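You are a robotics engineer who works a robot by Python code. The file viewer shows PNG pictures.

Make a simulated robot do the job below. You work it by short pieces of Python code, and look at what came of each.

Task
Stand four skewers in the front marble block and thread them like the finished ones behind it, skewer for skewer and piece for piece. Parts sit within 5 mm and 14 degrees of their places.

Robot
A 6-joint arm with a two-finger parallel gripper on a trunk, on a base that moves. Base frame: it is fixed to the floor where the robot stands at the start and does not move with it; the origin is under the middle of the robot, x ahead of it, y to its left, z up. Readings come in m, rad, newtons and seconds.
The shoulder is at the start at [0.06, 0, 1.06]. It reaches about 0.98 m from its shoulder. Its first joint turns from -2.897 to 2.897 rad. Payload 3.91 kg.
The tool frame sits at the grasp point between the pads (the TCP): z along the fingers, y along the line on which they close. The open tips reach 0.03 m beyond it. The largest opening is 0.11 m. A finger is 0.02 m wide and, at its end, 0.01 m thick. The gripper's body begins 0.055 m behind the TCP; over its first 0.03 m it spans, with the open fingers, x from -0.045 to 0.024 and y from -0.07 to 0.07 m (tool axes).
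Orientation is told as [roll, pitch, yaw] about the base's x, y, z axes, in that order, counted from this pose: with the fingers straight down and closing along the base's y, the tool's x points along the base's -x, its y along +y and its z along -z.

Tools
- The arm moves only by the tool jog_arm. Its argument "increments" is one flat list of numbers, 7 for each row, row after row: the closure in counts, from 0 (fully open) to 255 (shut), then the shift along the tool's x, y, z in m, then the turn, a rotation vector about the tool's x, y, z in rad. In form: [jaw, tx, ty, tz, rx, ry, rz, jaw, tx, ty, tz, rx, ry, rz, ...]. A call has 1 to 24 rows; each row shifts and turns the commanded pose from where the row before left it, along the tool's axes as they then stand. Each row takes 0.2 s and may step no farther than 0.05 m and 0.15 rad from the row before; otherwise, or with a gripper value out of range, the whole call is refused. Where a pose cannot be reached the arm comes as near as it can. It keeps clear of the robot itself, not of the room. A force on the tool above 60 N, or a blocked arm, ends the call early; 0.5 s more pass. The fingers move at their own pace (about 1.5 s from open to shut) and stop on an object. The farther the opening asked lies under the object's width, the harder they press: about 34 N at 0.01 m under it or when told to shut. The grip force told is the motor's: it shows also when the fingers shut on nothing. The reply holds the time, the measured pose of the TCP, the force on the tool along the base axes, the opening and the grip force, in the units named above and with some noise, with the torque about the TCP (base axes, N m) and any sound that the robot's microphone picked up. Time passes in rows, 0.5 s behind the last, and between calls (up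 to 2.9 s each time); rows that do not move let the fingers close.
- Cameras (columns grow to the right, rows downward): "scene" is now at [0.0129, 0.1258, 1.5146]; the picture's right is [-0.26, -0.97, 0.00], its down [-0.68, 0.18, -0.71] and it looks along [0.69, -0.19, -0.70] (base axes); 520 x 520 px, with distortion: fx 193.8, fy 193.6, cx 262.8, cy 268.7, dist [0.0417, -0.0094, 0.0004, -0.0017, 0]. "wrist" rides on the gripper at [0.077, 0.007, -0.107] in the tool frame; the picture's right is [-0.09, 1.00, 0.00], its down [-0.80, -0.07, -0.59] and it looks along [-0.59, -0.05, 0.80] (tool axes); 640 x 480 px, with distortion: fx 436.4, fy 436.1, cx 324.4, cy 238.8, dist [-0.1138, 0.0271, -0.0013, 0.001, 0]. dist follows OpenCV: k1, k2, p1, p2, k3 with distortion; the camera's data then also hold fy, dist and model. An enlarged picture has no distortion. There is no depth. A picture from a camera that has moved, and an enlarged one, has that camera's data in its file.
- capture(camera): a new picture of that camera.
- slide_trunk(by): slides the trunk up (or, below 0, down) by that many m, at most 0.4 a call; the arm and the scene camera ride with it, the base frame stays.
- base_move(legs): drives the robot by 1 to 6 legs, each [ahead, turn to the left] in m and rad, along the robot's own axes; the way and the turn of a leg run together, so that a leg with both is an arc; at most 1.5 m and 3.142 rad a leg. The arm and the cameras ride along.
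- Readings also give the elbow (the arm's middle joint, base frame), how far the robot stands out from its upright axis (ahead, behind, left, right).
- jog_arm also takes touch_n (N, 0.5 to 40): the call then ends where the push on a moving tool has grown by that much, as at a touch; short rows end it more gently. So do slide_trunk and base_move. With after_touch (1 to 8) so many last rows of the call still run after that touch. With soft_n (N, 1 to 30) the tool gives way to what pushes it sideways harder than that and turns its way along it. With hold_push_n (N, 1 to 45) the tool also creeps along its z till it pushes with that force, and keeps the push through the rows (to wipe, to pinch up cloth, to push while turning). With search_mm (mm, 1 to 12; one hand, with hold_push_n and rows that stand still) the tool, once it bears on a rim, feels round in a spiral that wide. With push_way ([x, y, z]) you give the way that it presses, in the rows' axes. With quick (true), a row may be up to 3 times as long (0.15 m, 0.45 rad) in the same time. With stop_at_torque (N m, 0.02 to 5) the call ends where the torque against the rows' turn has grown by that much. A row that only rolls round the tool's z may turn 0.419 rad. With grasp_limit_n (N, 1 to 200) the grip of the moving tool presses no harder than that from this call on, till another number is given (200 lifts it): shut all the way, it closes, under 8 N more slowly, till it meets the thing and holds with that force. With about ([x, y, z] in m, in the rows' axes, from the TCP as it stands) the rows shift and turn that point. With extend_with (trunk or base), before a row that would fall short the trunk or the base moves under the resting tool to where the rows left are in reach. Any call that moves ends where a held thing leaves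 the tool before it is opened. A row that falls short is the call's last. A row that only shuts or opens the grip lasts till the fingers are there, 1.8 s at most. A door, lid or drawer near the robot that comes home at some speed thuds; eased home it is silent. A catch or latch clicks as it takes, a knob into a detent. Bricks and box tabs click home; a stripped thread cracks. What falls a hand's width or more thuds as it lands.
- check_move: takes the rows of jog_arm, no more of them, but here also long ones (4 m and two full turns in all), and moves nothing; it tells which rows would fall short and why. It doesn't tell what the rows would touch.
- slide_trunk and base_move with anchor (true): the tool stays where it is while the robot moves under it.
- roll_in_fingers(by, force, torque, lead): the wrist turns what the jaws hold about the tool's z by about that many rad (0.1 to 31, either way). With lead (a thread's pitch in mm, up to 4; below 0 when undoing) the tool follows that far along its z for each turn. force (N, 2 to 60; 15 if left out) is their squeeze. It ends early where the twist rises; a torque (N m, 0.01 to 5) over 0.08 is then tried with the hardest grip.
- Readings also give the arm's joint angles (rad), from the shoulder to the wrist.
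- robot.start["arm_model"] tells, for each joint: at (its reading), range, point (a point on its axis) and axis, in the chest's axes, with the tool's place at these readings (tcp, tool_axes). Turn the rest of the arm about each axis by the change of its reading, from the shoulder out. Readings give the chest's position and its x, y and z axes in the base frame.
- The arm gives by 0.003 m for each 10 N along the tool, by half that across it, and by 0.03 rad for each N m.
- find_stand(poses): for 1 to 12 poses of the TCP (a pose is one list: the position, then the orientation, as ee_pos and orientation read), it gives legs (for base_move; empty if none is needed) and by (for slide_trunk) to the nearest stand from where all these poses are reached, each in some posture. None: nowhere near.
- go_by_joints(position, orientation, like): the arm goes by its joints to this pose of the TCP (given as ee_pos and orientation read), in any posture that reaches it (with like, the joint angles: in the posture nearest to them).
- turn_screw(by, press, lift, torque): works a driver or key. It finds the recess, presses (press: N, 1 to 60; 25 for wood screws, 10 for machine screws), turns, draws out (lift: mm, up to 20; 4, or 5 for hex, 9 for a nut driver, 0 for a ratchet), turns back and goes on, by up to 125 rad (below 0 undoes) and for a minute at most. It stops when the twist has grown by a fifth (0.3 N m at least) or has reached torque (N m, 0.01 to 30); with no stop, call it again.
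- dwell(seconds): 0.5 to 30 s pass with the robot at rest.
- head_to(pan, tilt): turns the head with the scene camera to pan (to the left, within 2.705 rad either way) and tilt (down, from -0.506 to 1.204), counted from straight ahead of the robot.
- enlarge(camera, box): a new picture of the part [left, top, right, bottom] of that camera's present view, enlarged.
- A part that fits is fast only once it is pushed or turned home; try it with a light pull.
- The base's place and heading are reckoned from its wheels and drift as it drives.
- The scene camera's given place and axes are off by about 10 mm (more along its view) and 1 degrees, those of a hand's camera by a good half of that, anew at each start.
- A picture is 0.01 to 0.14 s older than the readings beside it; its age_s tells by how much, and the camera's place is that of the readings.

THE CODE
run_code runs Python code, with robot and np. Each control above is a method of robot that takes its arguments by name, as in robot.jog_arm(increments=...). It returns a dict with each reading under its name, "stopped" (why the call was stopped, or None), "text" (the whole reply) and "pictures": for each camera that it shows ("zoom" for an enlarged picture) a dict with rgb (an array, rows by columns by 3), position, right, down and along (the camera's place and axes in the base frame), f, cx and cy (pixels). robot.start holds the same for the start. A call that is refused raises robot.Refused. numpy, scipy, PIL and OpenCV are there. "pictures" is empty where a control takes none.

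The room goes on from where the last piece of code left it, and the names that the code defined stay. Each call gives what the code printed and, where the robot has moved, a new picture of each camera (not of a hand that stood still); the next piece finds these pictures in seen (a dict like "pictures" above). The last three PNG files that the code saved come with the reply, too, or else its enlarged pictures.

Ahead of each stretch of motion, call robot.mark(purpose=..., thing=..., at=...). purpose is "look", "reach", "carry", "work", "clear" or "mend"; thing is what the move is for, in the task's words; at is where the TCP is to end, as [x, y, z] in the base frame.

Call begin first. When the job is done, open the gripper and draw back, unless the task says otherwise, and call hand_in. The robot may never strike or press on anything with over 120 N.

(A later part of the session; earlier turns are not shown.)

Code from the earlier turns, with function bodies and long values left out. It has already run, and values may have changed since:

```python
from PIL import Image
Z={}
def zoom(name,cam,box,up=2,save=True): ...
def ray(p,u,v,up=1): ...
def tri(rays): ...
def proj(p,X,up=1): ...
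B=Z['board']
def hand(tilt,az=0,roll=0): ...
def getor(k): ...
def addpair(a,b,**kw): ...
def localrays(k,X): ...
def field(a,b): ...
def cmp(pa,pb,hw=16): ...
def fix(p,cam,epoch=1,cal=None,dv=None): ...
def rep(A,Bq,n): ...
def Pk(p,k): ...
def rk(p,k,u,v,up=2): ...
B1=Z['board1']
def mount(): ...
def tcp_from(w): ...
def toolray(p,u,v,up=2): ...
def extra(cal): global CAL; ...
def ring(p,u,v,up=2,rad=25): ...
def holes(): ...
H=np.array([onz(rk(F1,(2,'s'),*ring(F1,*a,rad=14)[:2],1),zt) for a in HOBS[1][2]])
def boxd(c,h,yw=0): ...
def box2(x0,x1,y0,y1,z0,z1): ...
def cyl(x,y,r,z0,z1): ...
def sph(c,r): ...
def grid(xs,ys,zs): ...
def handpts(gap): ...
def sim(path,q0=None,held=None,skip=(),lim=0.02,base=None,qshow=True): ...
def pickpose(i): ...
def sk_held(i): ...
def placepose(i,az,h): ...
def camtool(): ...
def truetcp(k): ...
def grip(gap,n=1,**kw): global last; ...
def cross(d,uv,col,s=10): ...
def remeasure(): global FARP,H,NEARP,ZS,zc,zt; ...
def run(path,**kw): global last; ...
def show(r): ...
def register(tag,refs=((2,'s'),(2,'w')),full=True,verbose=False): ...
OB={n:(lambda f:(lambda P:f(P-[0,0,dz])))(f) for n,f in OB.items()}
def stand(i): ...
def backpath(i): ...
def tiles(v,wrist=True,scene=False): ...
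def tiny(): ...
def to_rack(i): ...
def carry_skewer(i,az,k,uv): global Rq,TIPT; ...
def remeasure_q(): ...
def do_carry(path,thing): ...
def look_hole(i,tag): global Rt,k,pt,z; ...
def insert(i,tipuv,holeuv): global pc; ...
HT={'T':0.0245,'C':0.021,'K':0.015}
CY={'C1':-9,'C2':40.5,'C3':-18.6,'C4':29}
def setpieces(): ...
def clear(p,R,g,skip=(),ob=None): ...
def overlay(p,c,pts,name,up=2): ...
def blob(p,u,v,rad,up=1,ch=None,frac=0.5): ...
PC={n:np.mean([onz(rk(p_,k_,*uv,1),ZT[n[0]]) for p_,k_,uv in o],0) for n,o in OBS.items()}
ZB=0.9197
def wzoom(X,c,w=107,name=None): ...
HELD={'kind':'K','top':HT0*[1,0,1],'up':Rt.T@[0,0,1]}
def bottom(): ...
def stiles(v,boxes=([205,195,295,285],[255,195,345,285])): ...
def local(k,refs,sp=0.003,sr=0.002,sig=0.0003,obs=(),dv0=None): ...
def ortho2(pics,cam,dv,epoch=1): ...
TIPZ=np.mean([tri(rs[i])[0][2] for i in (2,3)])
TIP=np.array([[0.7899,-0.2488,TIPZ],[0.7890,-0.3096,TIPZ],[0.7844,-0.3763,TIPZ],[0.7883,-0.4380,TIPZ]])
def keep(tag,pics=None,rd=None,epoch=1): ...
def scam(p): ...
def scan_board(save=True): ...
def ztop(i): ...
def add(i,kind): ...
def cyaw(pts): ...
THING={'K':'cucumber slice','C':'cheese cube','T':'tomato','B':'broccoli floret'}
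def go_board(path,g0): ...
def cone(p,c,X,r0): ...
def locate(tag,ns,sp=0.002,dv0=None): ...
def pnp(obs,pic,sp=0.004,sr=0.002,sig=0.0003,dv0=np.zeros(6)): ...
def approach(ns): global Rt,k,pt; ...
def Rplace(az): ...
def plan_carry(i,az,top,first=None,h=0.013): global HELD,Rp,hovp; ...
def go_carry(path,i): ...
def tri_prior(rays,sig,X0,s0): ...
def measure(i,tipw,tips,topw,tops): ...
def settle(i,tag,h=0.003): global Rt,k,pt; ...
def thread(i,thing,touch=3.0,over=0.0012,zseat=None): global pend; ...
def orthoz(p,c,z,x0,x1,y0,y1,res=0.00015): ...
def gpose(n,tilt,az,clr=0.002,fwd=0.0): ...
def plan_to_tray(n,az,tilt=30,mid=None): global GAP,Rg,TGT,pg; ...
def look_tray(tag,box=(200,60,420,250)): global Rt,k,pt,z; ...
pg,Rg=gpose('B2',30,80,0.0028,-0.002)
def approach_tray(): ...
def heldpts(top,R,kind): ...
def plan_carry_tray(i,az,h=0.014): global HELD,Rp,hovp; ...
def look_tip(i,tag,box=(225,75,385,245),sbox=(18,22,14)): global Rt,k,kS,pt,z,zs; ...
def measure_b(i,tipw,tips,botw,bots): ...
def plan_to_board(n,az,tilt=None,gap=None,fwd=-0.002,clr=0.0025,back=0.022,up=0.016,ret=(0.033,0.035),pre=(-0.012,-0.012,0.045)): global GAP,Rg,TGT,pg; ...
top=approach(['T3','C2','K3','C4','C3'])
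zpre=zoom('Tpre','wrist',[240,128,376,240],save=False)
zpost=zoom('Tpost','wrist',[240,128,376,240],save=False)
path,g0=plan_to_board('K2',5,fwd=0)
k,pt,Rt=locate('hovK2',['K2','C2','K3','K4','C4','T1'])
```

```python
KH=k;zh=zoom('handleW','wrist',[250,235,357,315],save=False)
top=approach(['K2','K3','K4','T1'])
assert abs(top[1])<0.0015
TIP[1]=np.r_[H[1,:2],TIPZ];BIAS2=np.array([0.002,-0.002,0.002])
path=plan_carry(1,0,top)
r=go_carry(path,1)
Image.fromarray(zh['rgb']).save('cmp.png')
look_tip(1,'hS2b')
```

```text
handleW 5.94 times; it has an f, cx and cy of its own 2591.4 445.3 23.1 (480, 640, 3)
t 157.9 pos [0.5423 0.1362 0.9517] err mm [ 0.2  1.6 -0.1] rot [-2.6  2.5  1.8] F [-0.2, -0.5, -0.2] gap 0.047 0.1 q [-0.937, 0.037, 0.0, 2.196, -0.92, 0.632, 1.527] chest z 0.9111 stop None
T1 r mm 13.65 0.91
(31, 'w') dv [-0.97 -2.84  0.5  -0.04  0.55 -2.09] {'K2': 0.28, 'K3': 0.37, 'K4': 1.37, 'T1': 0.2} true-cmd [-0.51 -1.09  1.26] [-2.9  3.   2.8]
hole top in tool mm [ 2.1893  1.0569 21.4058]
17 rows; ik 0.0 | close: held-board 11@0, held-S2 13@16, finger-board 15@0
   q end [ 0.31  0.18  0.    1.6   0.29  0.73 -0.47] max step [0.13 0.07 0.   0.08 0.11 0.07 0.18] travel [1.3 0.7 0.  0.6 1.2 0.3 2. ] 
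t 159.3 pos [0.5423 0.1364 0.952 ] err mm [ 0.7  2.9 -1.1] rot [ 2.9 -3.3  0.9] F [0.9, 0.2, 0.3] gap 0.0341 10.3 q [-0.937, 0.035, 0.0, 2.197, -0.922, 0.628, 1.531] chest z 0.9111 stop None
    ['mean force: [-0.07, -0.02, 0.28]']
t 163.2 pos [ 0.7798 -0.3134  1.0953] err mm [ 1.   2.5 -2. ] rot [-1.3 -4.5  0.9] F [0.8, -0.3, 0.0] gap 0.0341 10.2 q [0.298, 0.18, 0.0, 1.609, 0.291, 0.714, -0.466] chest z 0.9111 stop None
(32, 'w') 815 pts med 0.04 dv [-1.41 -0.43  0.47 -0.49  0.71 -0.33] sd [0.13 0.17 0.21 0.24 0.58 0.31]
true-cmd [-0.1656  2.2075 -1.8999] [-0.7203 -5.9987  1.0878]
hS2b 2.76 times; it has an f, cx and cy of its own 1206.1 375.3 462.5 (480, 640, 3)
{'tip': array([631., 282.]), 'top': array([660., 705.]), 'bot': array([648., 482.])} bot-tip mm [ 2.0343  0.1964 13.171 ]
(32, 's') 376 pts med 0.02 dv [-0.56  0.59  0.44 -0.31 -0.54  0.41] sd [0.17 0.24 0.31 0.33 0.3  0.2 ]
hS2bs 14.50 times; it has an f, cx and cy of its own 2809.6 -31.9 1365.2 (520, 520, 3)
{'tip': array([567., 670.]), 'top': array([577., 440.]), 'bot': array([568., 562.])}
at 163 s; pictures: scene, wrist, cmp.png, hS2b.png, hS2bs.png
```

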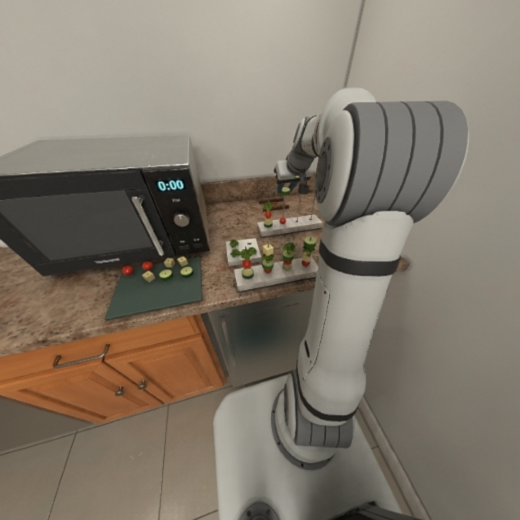

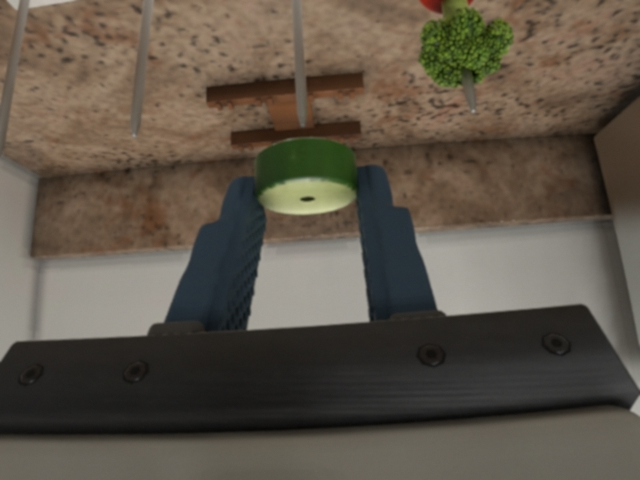

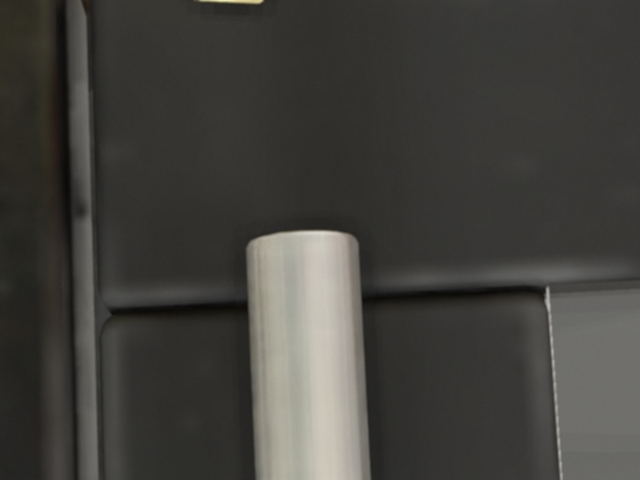

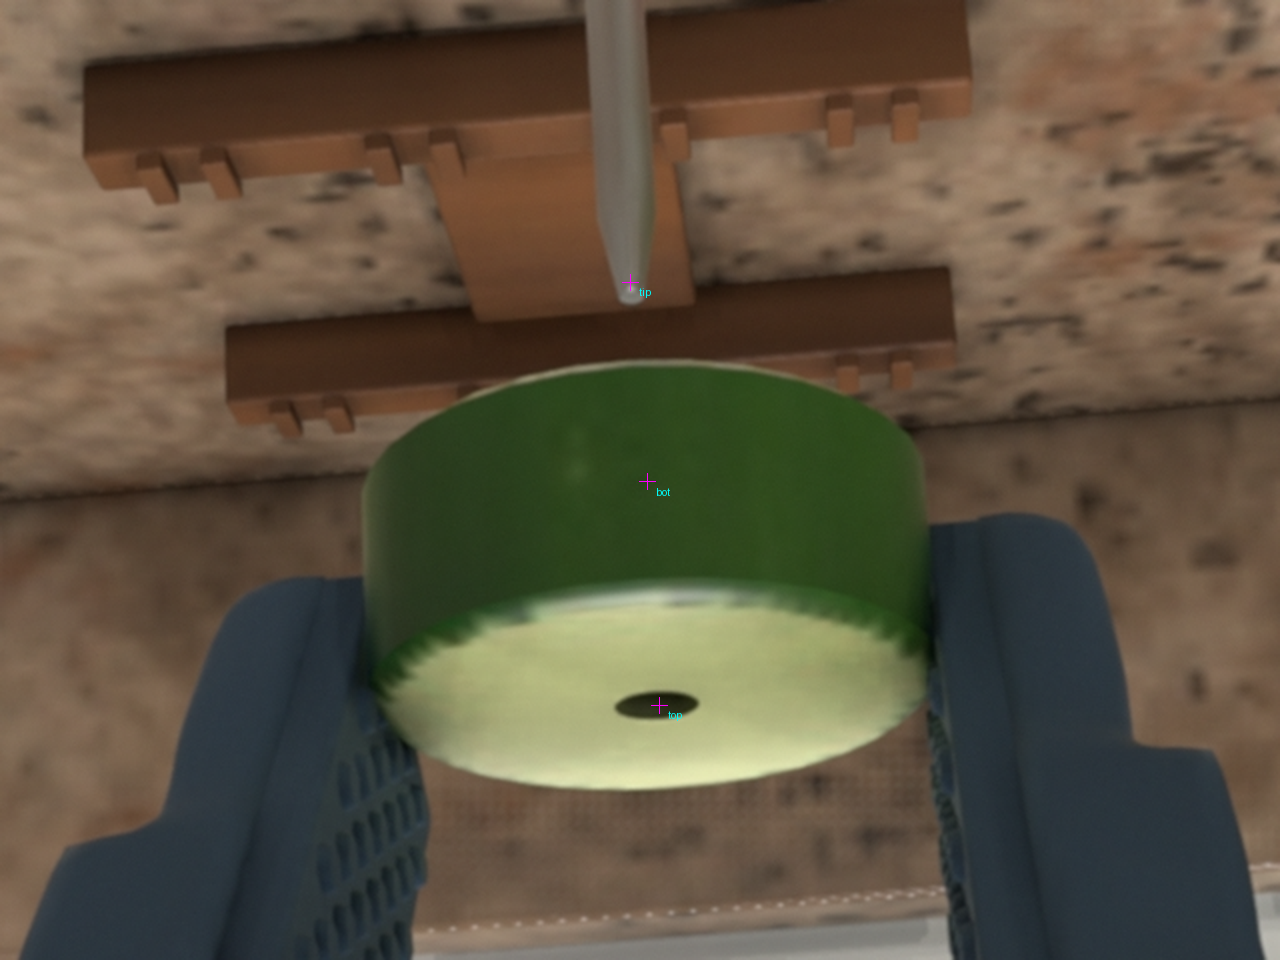

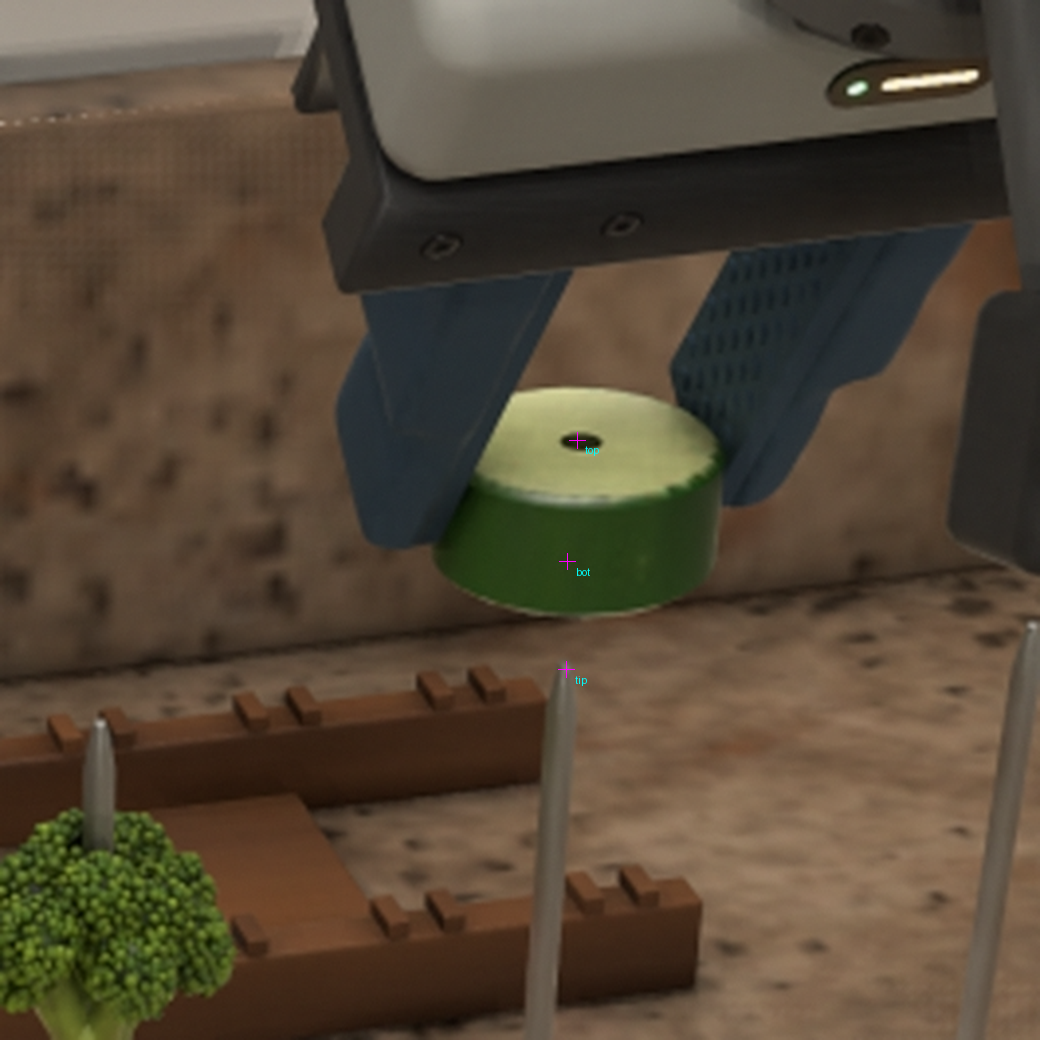

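```python
measure(1,(630,296),(564,665),(657,705),(581,441))
r=thread(1,'cucumber slice')
add(1,'K')
hX,e=tri([rk(zh,KH,302,243,1),rk(B,(0,'s'),540,200),rk(B1,(2,'s'),551,321),ray(scam(Z['scan']),*proj(scam(Z['scan']),[0.6713,0.1265,0.972]))][:3]);print('handle end',hX,e,'dia',112/2591*np.linalg.norm(hX-Pk(zh,KH)['position']))
bs2=zoom('brS2','scene',[215,228,270,283],save=False);overlay(bs2,scam(bs2),{n:PC[n] for n in('B1','B3','B4')},'brS2')
ZTR=0.9315
path,g0=plan_to_tray('B4',86)
```

```text
tip [ 0.7904 -0.3143  1.0488] [0.05 0.11] lean [ 1.8791 -0.283 ]
top in tool [ 2.5507 -0.1529 20.9071] [0.03 0.08] was [ 2.1893  0.     21.4058]
bot-tip mm [-0.4397  0.3263 13.4413]
7 rows; ik 0.0 | close: finger-P21 3@6, finger-P14 10@4
t 167.8 pos [ 0.7781 -0.3132  0.9978] err mm [0.9 0.6 1.6] rot [-0.5  1.5 -0.2] F [0.3, 0.6, -0.5] gap 0.0341 10.1 q [0.298, 0.234, 0.0, 1.81, 0.426, 0.475, -0.627] chest z 0.9111 stop None
above seat mm [ 0.   0.  -1.2] [0.8954 0.5733 0.4017]
handle end [0.6709 0.1267 0.972 ] [0.00017517762965966116, 0.00011247964560926176, 9.957334251984589e-05] dia 0.011965951746450971
brS2 9.47 times; it has an f, cx and cy of its own 1834.4 451.1 384.7 (520, 520, 3)
16 rows; ik 0.0 | close: finger-P22 3@0, finger-P14 7@0, finger-P13 12@0, finger-P21 13@0, finger-P12 14@0, finger-B4 18@15, finger-S2 20@0, finger-P11 22@0, body-F2 24@15, finger-S3 24@0, finger-S1 24@0, body-F1 25@15
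   q end [ 0.22  0.18  0.    1.82  0.54  1.28 -1.93] max step [0.03 0.07 0.   0.04 0.07 0.09 0.16] travel [0.2 0.3 0.  0.3 0.3 1.  1.3] 
final: 6 rows; ik 0.0 | close: finger-tray 2@5, finger-B4 5@5, body-F2 20@5, body-F1 20@3, finger-counter 24@5
   q end [ 0.2   0.2   0.    1.89  0.56  1.19 -1.96] max step [0.01 0.01 0.   0.02 0.01 0.02 0.01] travel [0.  0.  0.  0.1 0.  0.1 0. ]
at 168 s; pictures: scene, wrist, brS2.png
```

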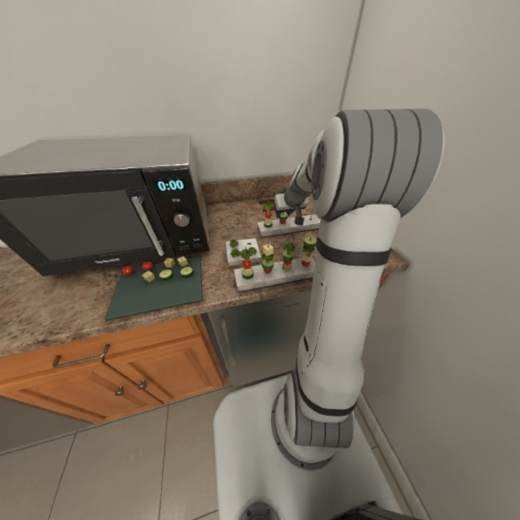

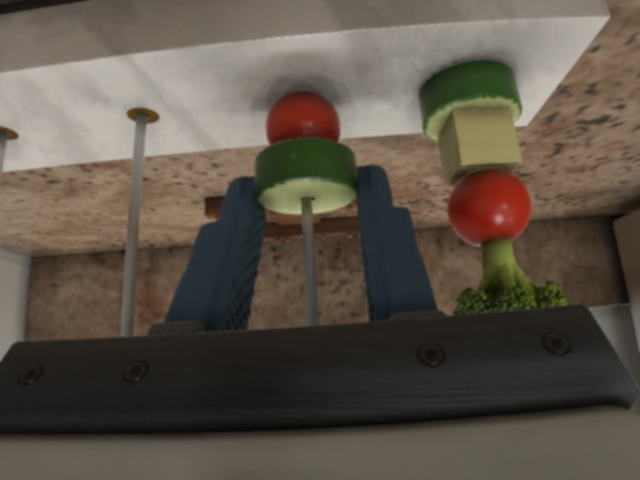

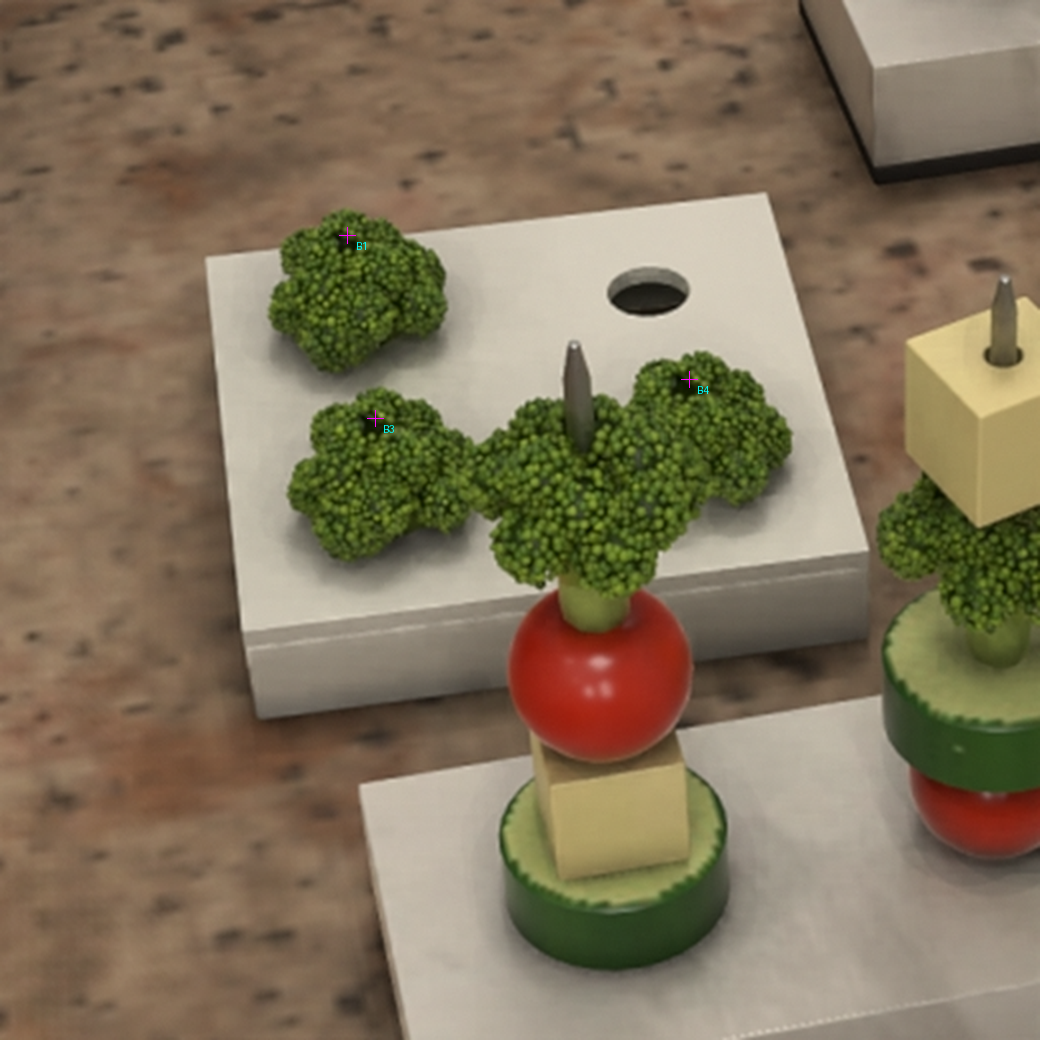

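```python
def go_tray(path,g0):
    robot.mark(purpose='clear',thing=THING[HELD['kind']],at=list(path[3][0]))
    grip(g0)
    robot.mark(purpose='reach',thing=THING['B'],at=list(pg))
    return run(path)
r=go_tray(path,g0)
look_tray('hovB4')
```

```text
t 168.4 pos [ 0.7782 -0.3132  0.9976] err mm [1.  0.6 1.4] rot [-0.5  1.5 -0.2] F [-0.3, -0.2, 0.5] gap 0.044 0.1 q [0.298, 0.234, 0.0, 1.81, 0.426, 0.473, -0.627] chest z 0.9111 stop None
    ['mean force: [0.02, -0.12, 0.12]']
t 172.1 pos [ 0.6495 -0.1686  1.0024] err mm [1.1 1.5 1.8] rot [ 2.4 -0.2  1. ] F [0.0, -0.1, -0.1] gap 0.044 0.0 q [0.216, 0.173, 0.0, 1.824, 0.545, 1.281, -1.922] chest z 0.9111 stop None
(33, 'w') 98 pts med 0.03 dv [ 1.47 -1.9  -0.35 -0.68 -0.84 -0.04] sd [0.23 0.16 0.22 0.83 0.45 0.62]
true-cmd [ 1.0483 -0.6997  2.1358] [2.1596 0.2756 1.6854] top in tool [ 8.8065  1.0413 52.9715]
hovB4 2.46 times; it has an f, cx and cy of its own 1073.4 357.1 451.9 (480, 640, 3)
at 172 s; pictures: scene, wrist, hovB4.png
```

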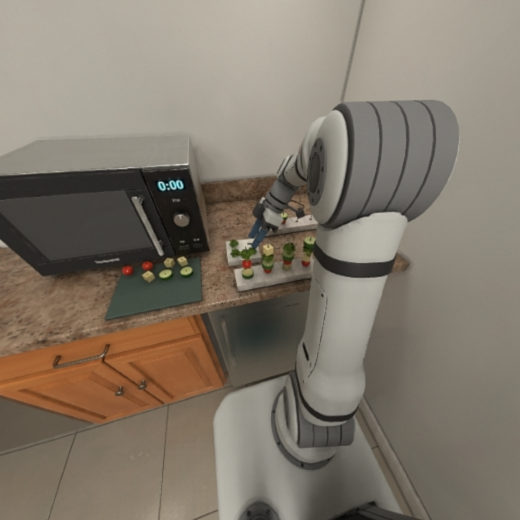

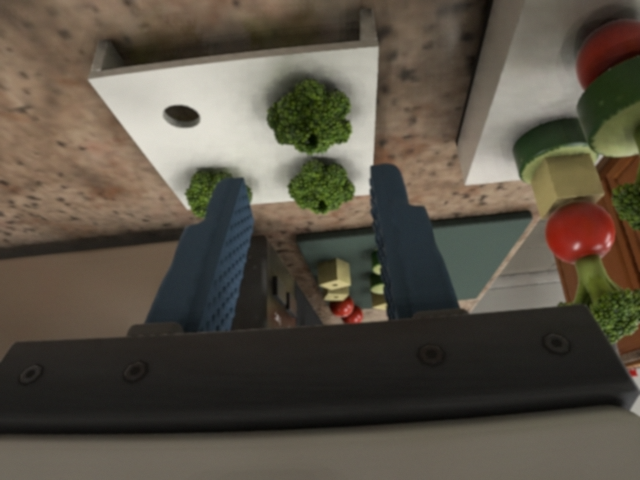

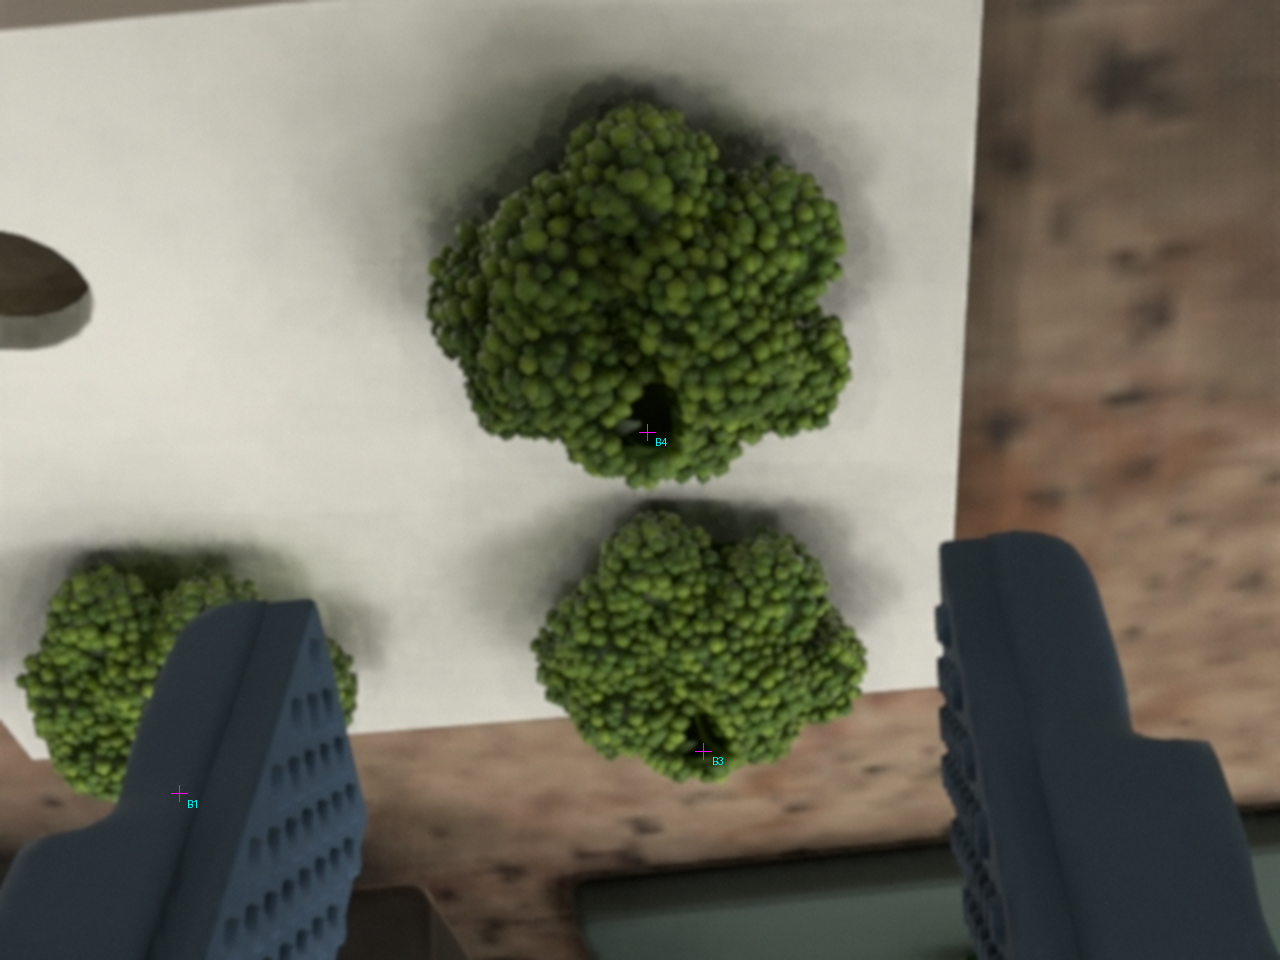

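```python
approach_tray()
def seat_clear(i,az,top,up,kind,gap,tilt=None):
    R=hand(np.degrees(np.arctan2(-up[0],-up[2])),az);p=np.r_[H[i,:2],ztop(i)]-R@(top-up*HT[kind])
    b=clear(p,R,gap,skip=['S%d'%(i+1)]+['P%d%d'%(i+1,j) for j in range(1,5)]);return az,round(b[0]*1e3),b[1]
print([seat_clear(1,az,Rt.T@(PC[TGT]-pt)*[1,0,1],Rt.T@[0,0,1],'B',0.046) for az in (0,10,20,30,40,50)])
```

```text
t 173.4 pos [ 0.6489 -0.1589  0.9649] err mm [-0.2  1.2 -0.4] rot [ 2.4 -0.2 -1. ] F [-0.1, 0.1, 0.0] gap 0.044 0.0 q [0.195, 0.204, 0.0, 1.894, 0.567, 1.185, -1.958] chest z 0.9111 stop None
(34, 'w') 46 pts med 0.03 dv [ 1.1  -1.25  0.83 -1.56 -0.36  0.06] sd [0.35 0.3  0.38 1.07 1.17 0.8 ]
true-cmd [ 0.8471 -0.4552 -0.3929] [1.9189 0.233  0.3041] top in tool [-1.342   0.8696 15.0985]
atB4 3.64 times; it has an f, cx and cy of its own 1590.5 373.8 420.4 (480, 640, 3)
[(0, 5, 'finger-P14'), (10, 5, 'finger-P14'), (20, 7, 'finger-P14'), (30, 7, 'finger-P14'), (40, 3, 'finger-S3'), (50, 7, 'finger-S3')]
at 173 s; pictures: scene, wrist, atB4.png
```

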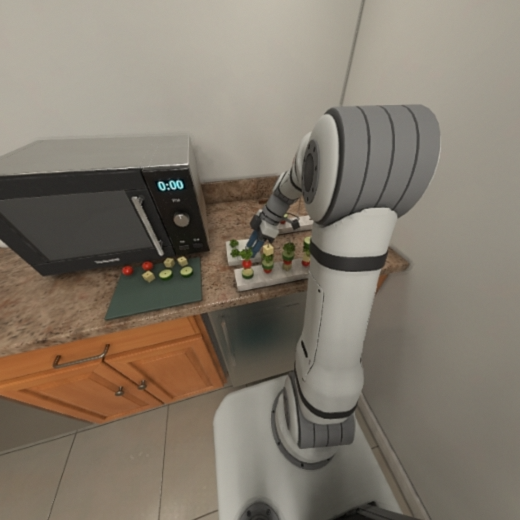

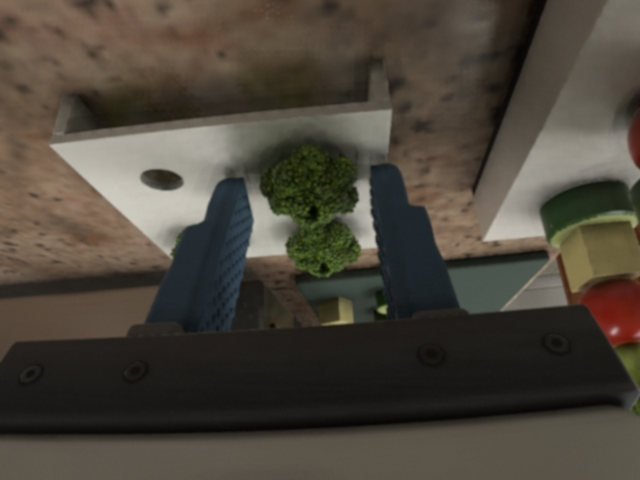

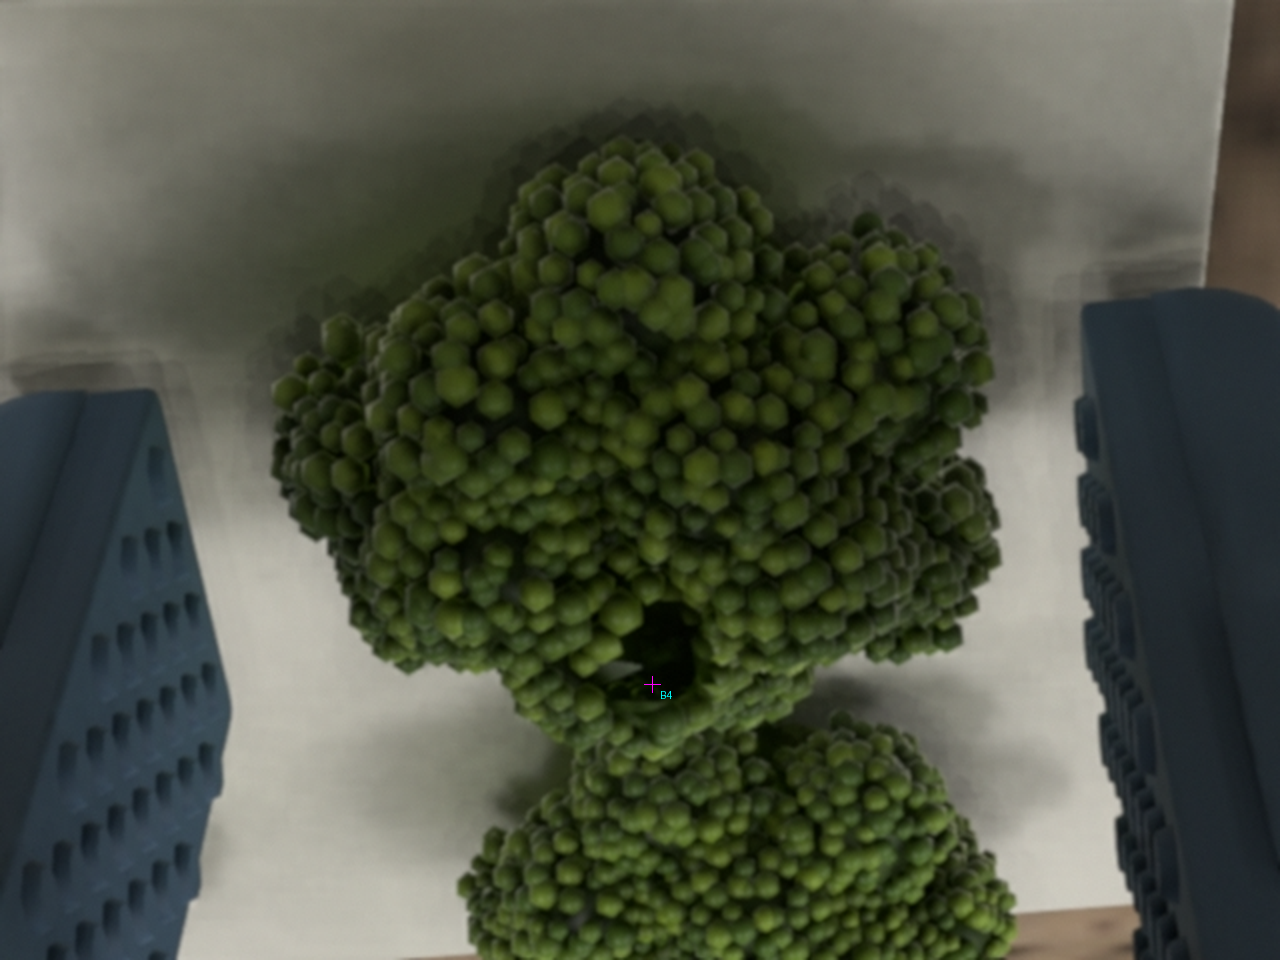

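```python
path=plan_carry_tray(1,22)
r=go_carry(path,1)
look_tip(1,'hS2c',(225,60,385,235))
```

```text
14 rows; ik 0.0 | close: held-tray -10@0, finger-tray 7@0, held-counter 13@0, held-S2 13@13
   q end [ 0.36  0.3   0.    1.35  0.39  1.12 -0.85] max step [0.03 0.02 0.   0.08 0.03 0.06 0.13] travel [0.2 0.2 0.  0.6 0.2 0.3 1.1] 
t 175.1 pos [ 0.6488 -0.1586  0.9653] err mm [-1.2  2.   0.4] rot [ 0.5 -0.4 -1.3] F [0.5, 1.1, -0.5] gap 0.035 10.2 q [0.194, 0.202, 0.0, 1.892, 0.565, 1.185, -1.958] chest z 0.9111 stop None
    ['mean force: [0.0, 0.22, 0.11]']
t 178.4 pos [ 0.7812 -0.3135  1.1109] err mm [-0.2  3.8 -0.8] rot [-3.6  5.6 -2.5] F [-0.2, -0.3, 0.3] gap 0.0344 10.0 q [0.349, 0.297, 0.0, 1.358, 0.38, 1.117, -0.843] chest z 0.9111 stop None
(35, 'w') 779 pts med 0.04 dv [-1.85 -0.48 -0.65 -1.04  0.69 -1.22] sd [0.15 0.19 0.18 0.32 0.55 0.32]
true-cmd [-1.4147  1.2913 -1.0887] [-3.5066  5.451  -2.4886]
hS2c 2.67 times; it has an f, cx and cy of its own 1167.3 373.7 490.1 (480, 640, 3)
{'tip': array([621., 258.]), 'top': array([664., 867.]), 'bot': array([644., 411.])} bot-tip mm [-0.6674  1.1038 13.8567]
(35, 's') 357 pts med 0.01 dv [-0.19  0.34  0.46 -0.14 -0.31  0.44] sd [0.17 0.24 0.31 0.34 0.29 0.2 ]
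hS2cs 14.50 times; it has an f, cx and cy of its own 2809.6 -31.9 1365.2 (520, 520, 3)
{'tip': array([566., 669.]), 'top': array([589., 277.]), 'bot': array([568., 565.])}
at 178 s; pictures: scene, wrist, hS2c.png, hS2cs.png
```

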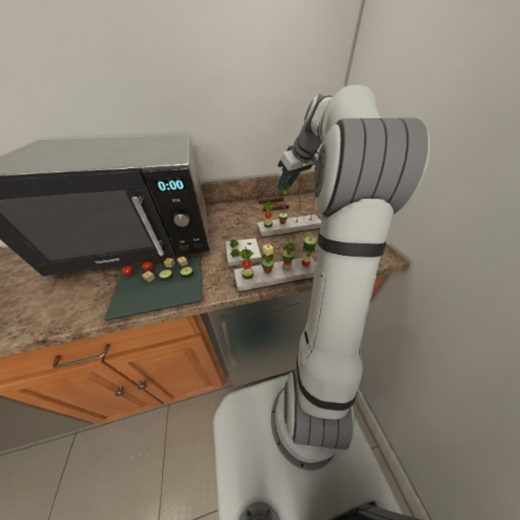

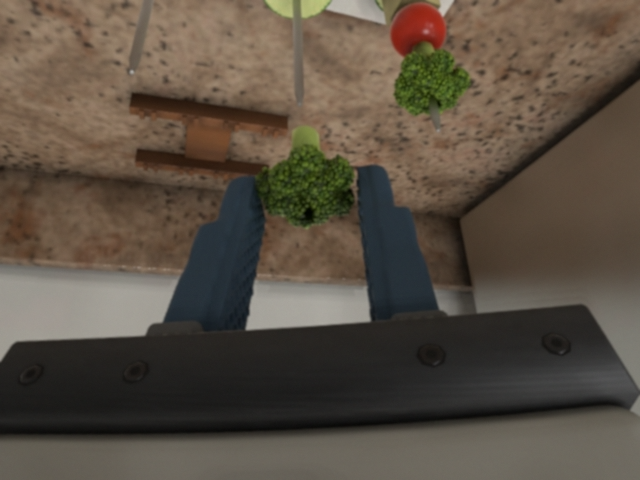

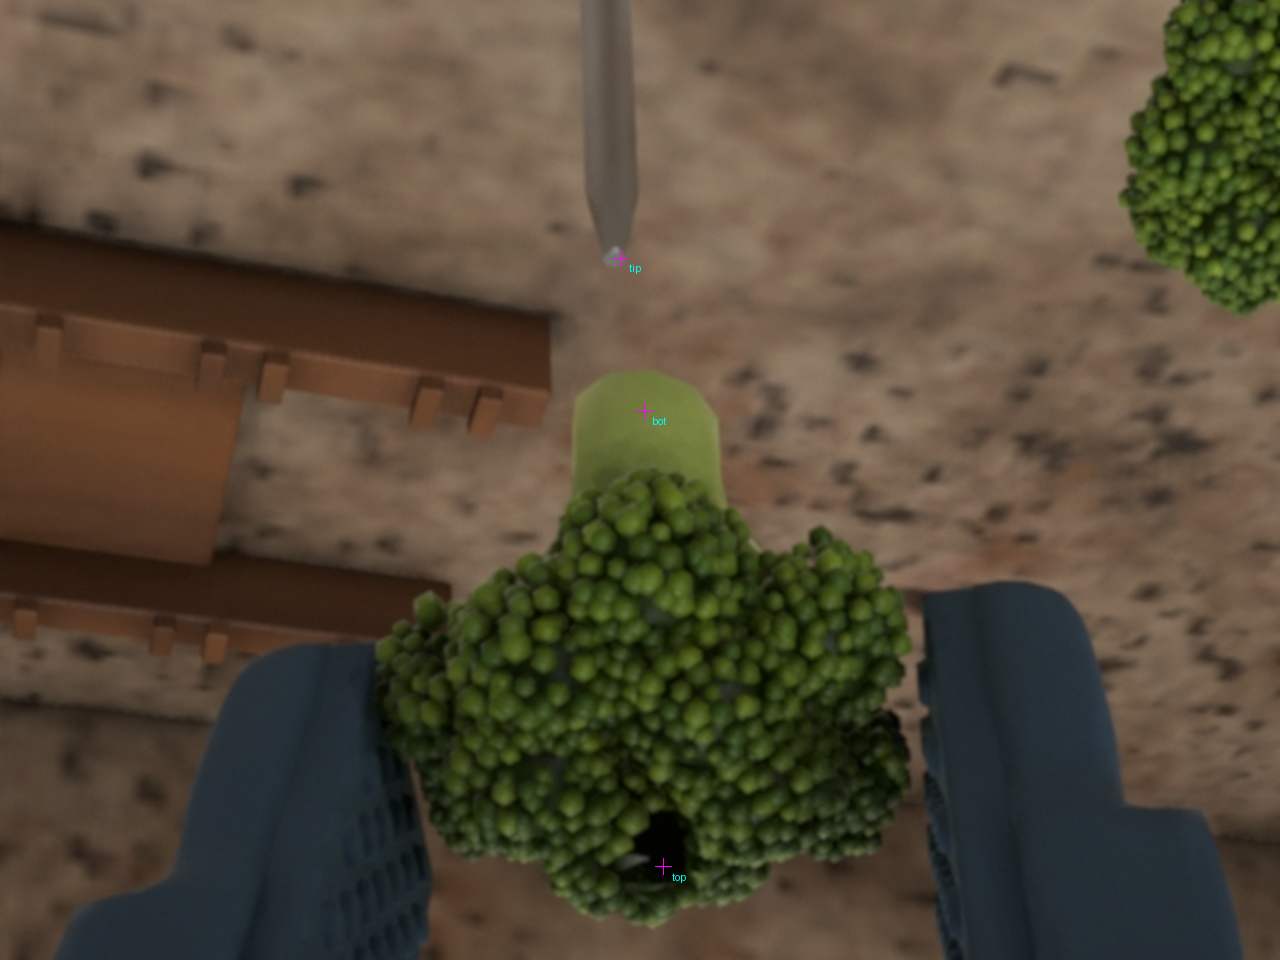

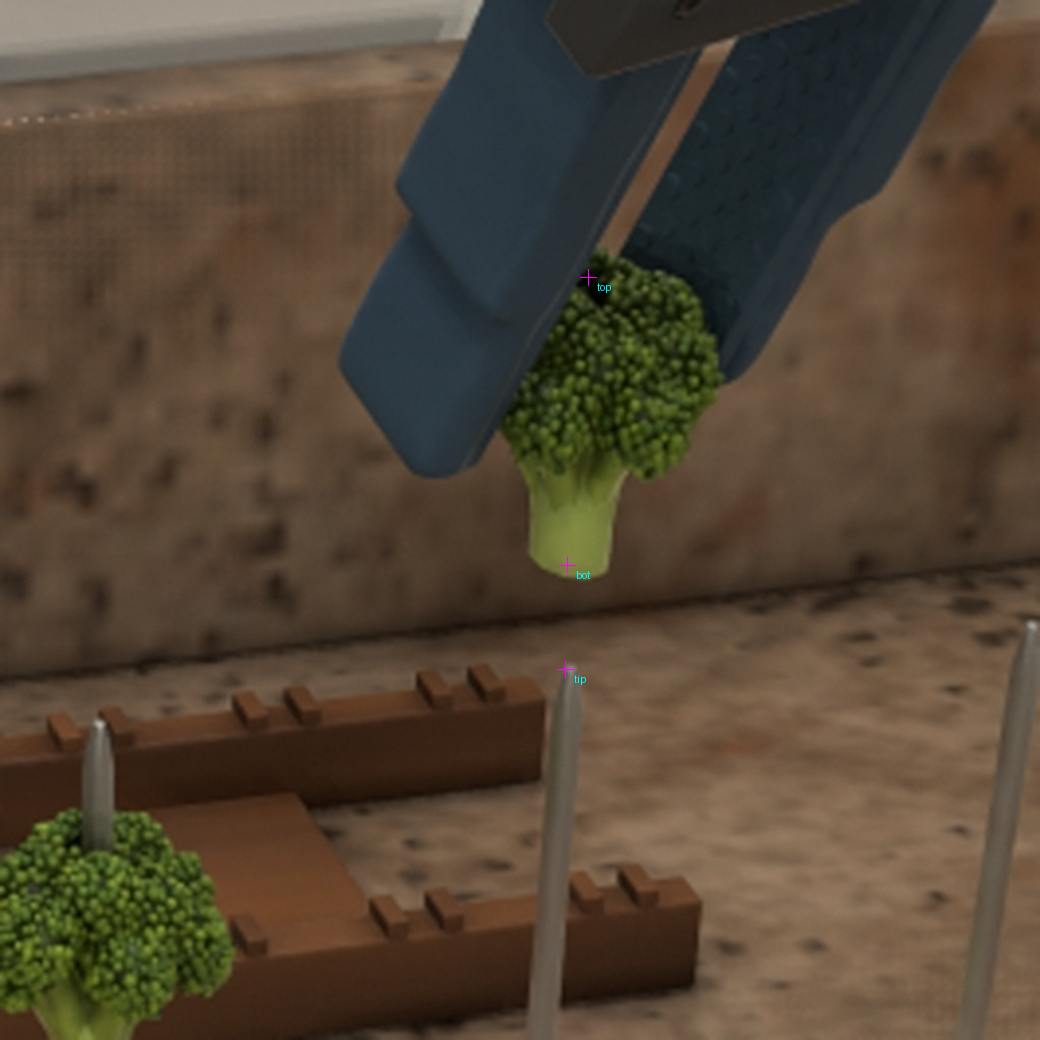

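```python
measure_b(1,(615,257),(570,668),(646,418),(569.5,561))
r=thread(1,'broccoli floret')
add(1,'B')
OB['handle']=cyl(0.6709,0.1267,0.0062,0.971,1.16);setpieces_=None
for n in ('C2','C3','C4'): t=PC[n];OB[n]=boxd([t[0],t[1],ZB+.0105],[.0105]*3,np.radians(CY[n]))
scan_board(False)
print([(t,g,*(lambda b:(round(b[0]*1e3),b[1]))(clear(*gpose('C2',t,43.2,0.0025,-0.002),g,['C2']))) for t in (30,35,39) for g in (0.03,0.033)])
path,g0=plan_to_board('C2',43.2,tilt=35,gap=0.031,ret=(0.01,0.06))
```

```text
tip [ 0.7885 -0.3145  1.0489] [0.03 0.12] lean [ 0.0047 -0.4765]
bot in tool [16.2798  0.0763 44.9921] [0.07 0.06] was [16.4162 -0.013  45.7221]
bot-tip mm [-0.9318  1.573  14.5624]
6 rows; ik 0.0 | close: finger-P14 12@3
t 182.5 pos [ 0.7824 -0.3154  1.0264] err mm [1.5 1.7 0.9] rot [ 0.3 -0.8  2. ] F [-0.2, 0.1, -0.1] gap 0.0344 9.8 q [0.351, 0.321, 0.0, 1.552, 0.435, 0.916, -0.946] chest z 0.9111 stop None
above seat mm [ 0.   0.  -1.2] [ 1.4633  1.6663 -0.3187]
board shifts mm {'T1': [-0.3, -0.2], 'T2': [-0.3, -0.2], 'C2': [-0.3, -0.1], 'C3': [-0.3, -0.2], 'C4': [-0.3, -0.2], 'K3': [-0.3, -0.2], 'K4': [-0.3, -0.1]}
[(30, 0.03, 8, 'finger-K3'), (30, 0.033, 8, 'finger-K3'), (35, 0.03, 6, 'finger-K3'), (35, 0.033, 6, 'finger-K3'), (39, 0.03, 5, 'finger-K3'), (39, 0.033, 5, 'finger-K3')]
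17 rows; ik 0.0 | close: finger-P23 3@0, finger-P14 8@0, finger-S3 13@0, finger-C2 17@16, finger-P13 19@0, finger-S2 20@0
   q end [-0.65  0.08  0.    2.01  0.15  0.45 -0.23] max step [0.11 0.08 0.   0.09 0.05 0.08 0.1 ] travel [1.  0.8 0.  0.6 0.3 0.8 0.7] 
final: 6 rows; ik 0.0 | close: finger-board 3@5, finger-C2 5@4, finger-K3 6@5, finger-counter 12@5, finger-T2 14@5
   q end [-0.65  0.15  0.    2.03  0.18  0.36 -0.27] max step [0.   0.02 0.   0.01 0.01 0.02 0.01] travel [0.  0.1 0.  0.  0.  0.1 0. ]
at 182 s; pictures: scene, wrist, 383_zoom.png
```

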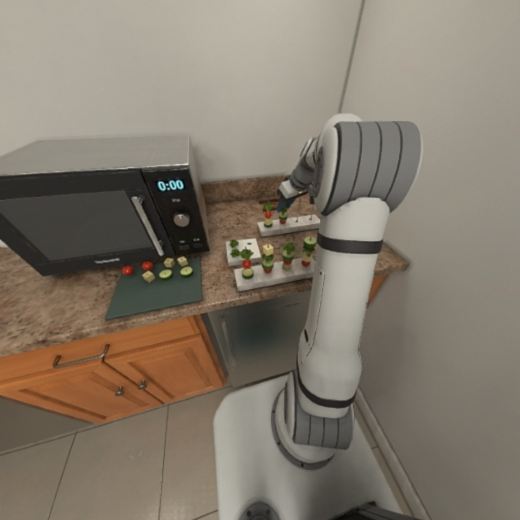

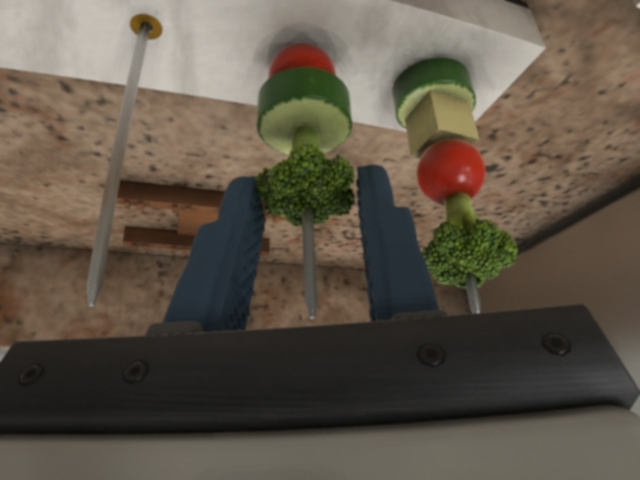

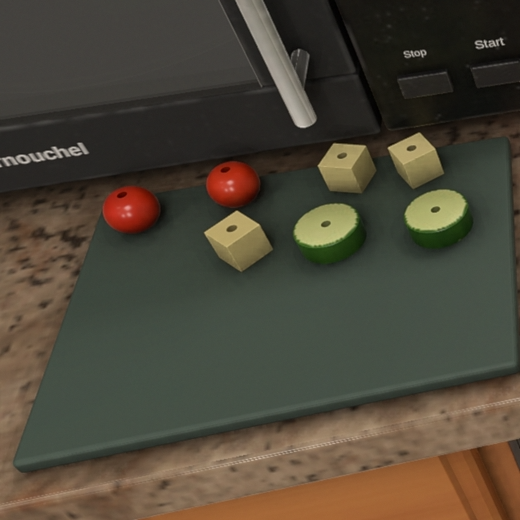

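```python
r=go_board(path,g0)
k,pt,Rt=locate('hovC2',['C2','K3','C3','C4','T1','T2','K4'])
```

```text
t 183.2 pos [ 0.7817 -0.3159  1.0258] err mm [0.8 1.2 0.3] rot [ 8.6 -2.9  0. ] F [0.3, -0.3, -0.7] gap 0.0443 0.1 q [0.354, 0.319, 0.0, 1.555, 0.447, 0.918, -0.955] chest z 0.9111 stop None
    ['mean force: [-0.08, 0.29, -0.02]']
t 187.3 pos [0.6097 0.1603 0.9902] err mm [0.9 1.5 2.7] rot [ 5.8 -8.5 -0.1] F [0.1, -0.2, 0.4] gap 0.0328 0.0 q [-0.653, 0.082, 0.0, 2.007, 0.15, 0.44, -0.227] chest z 0.9111 stop None
T1 r mm 13.44 0.57
T2 r mm 13.71 0.63
(36, 'w') dv [ 0.77 -3.14  1.17 -0.82 -0.24  1.07] {'C2': 0.2, 'K3': 0.09, 'C3': 0.29, 'C4': 0.11, 'T1': 0.31, 'T2': 0.07} true-cmd [ 0.6  -2.58  1.96] [ 5.2 -4.7  3.1]
at 187 s; pictures: scene, wrist, loc.png
```

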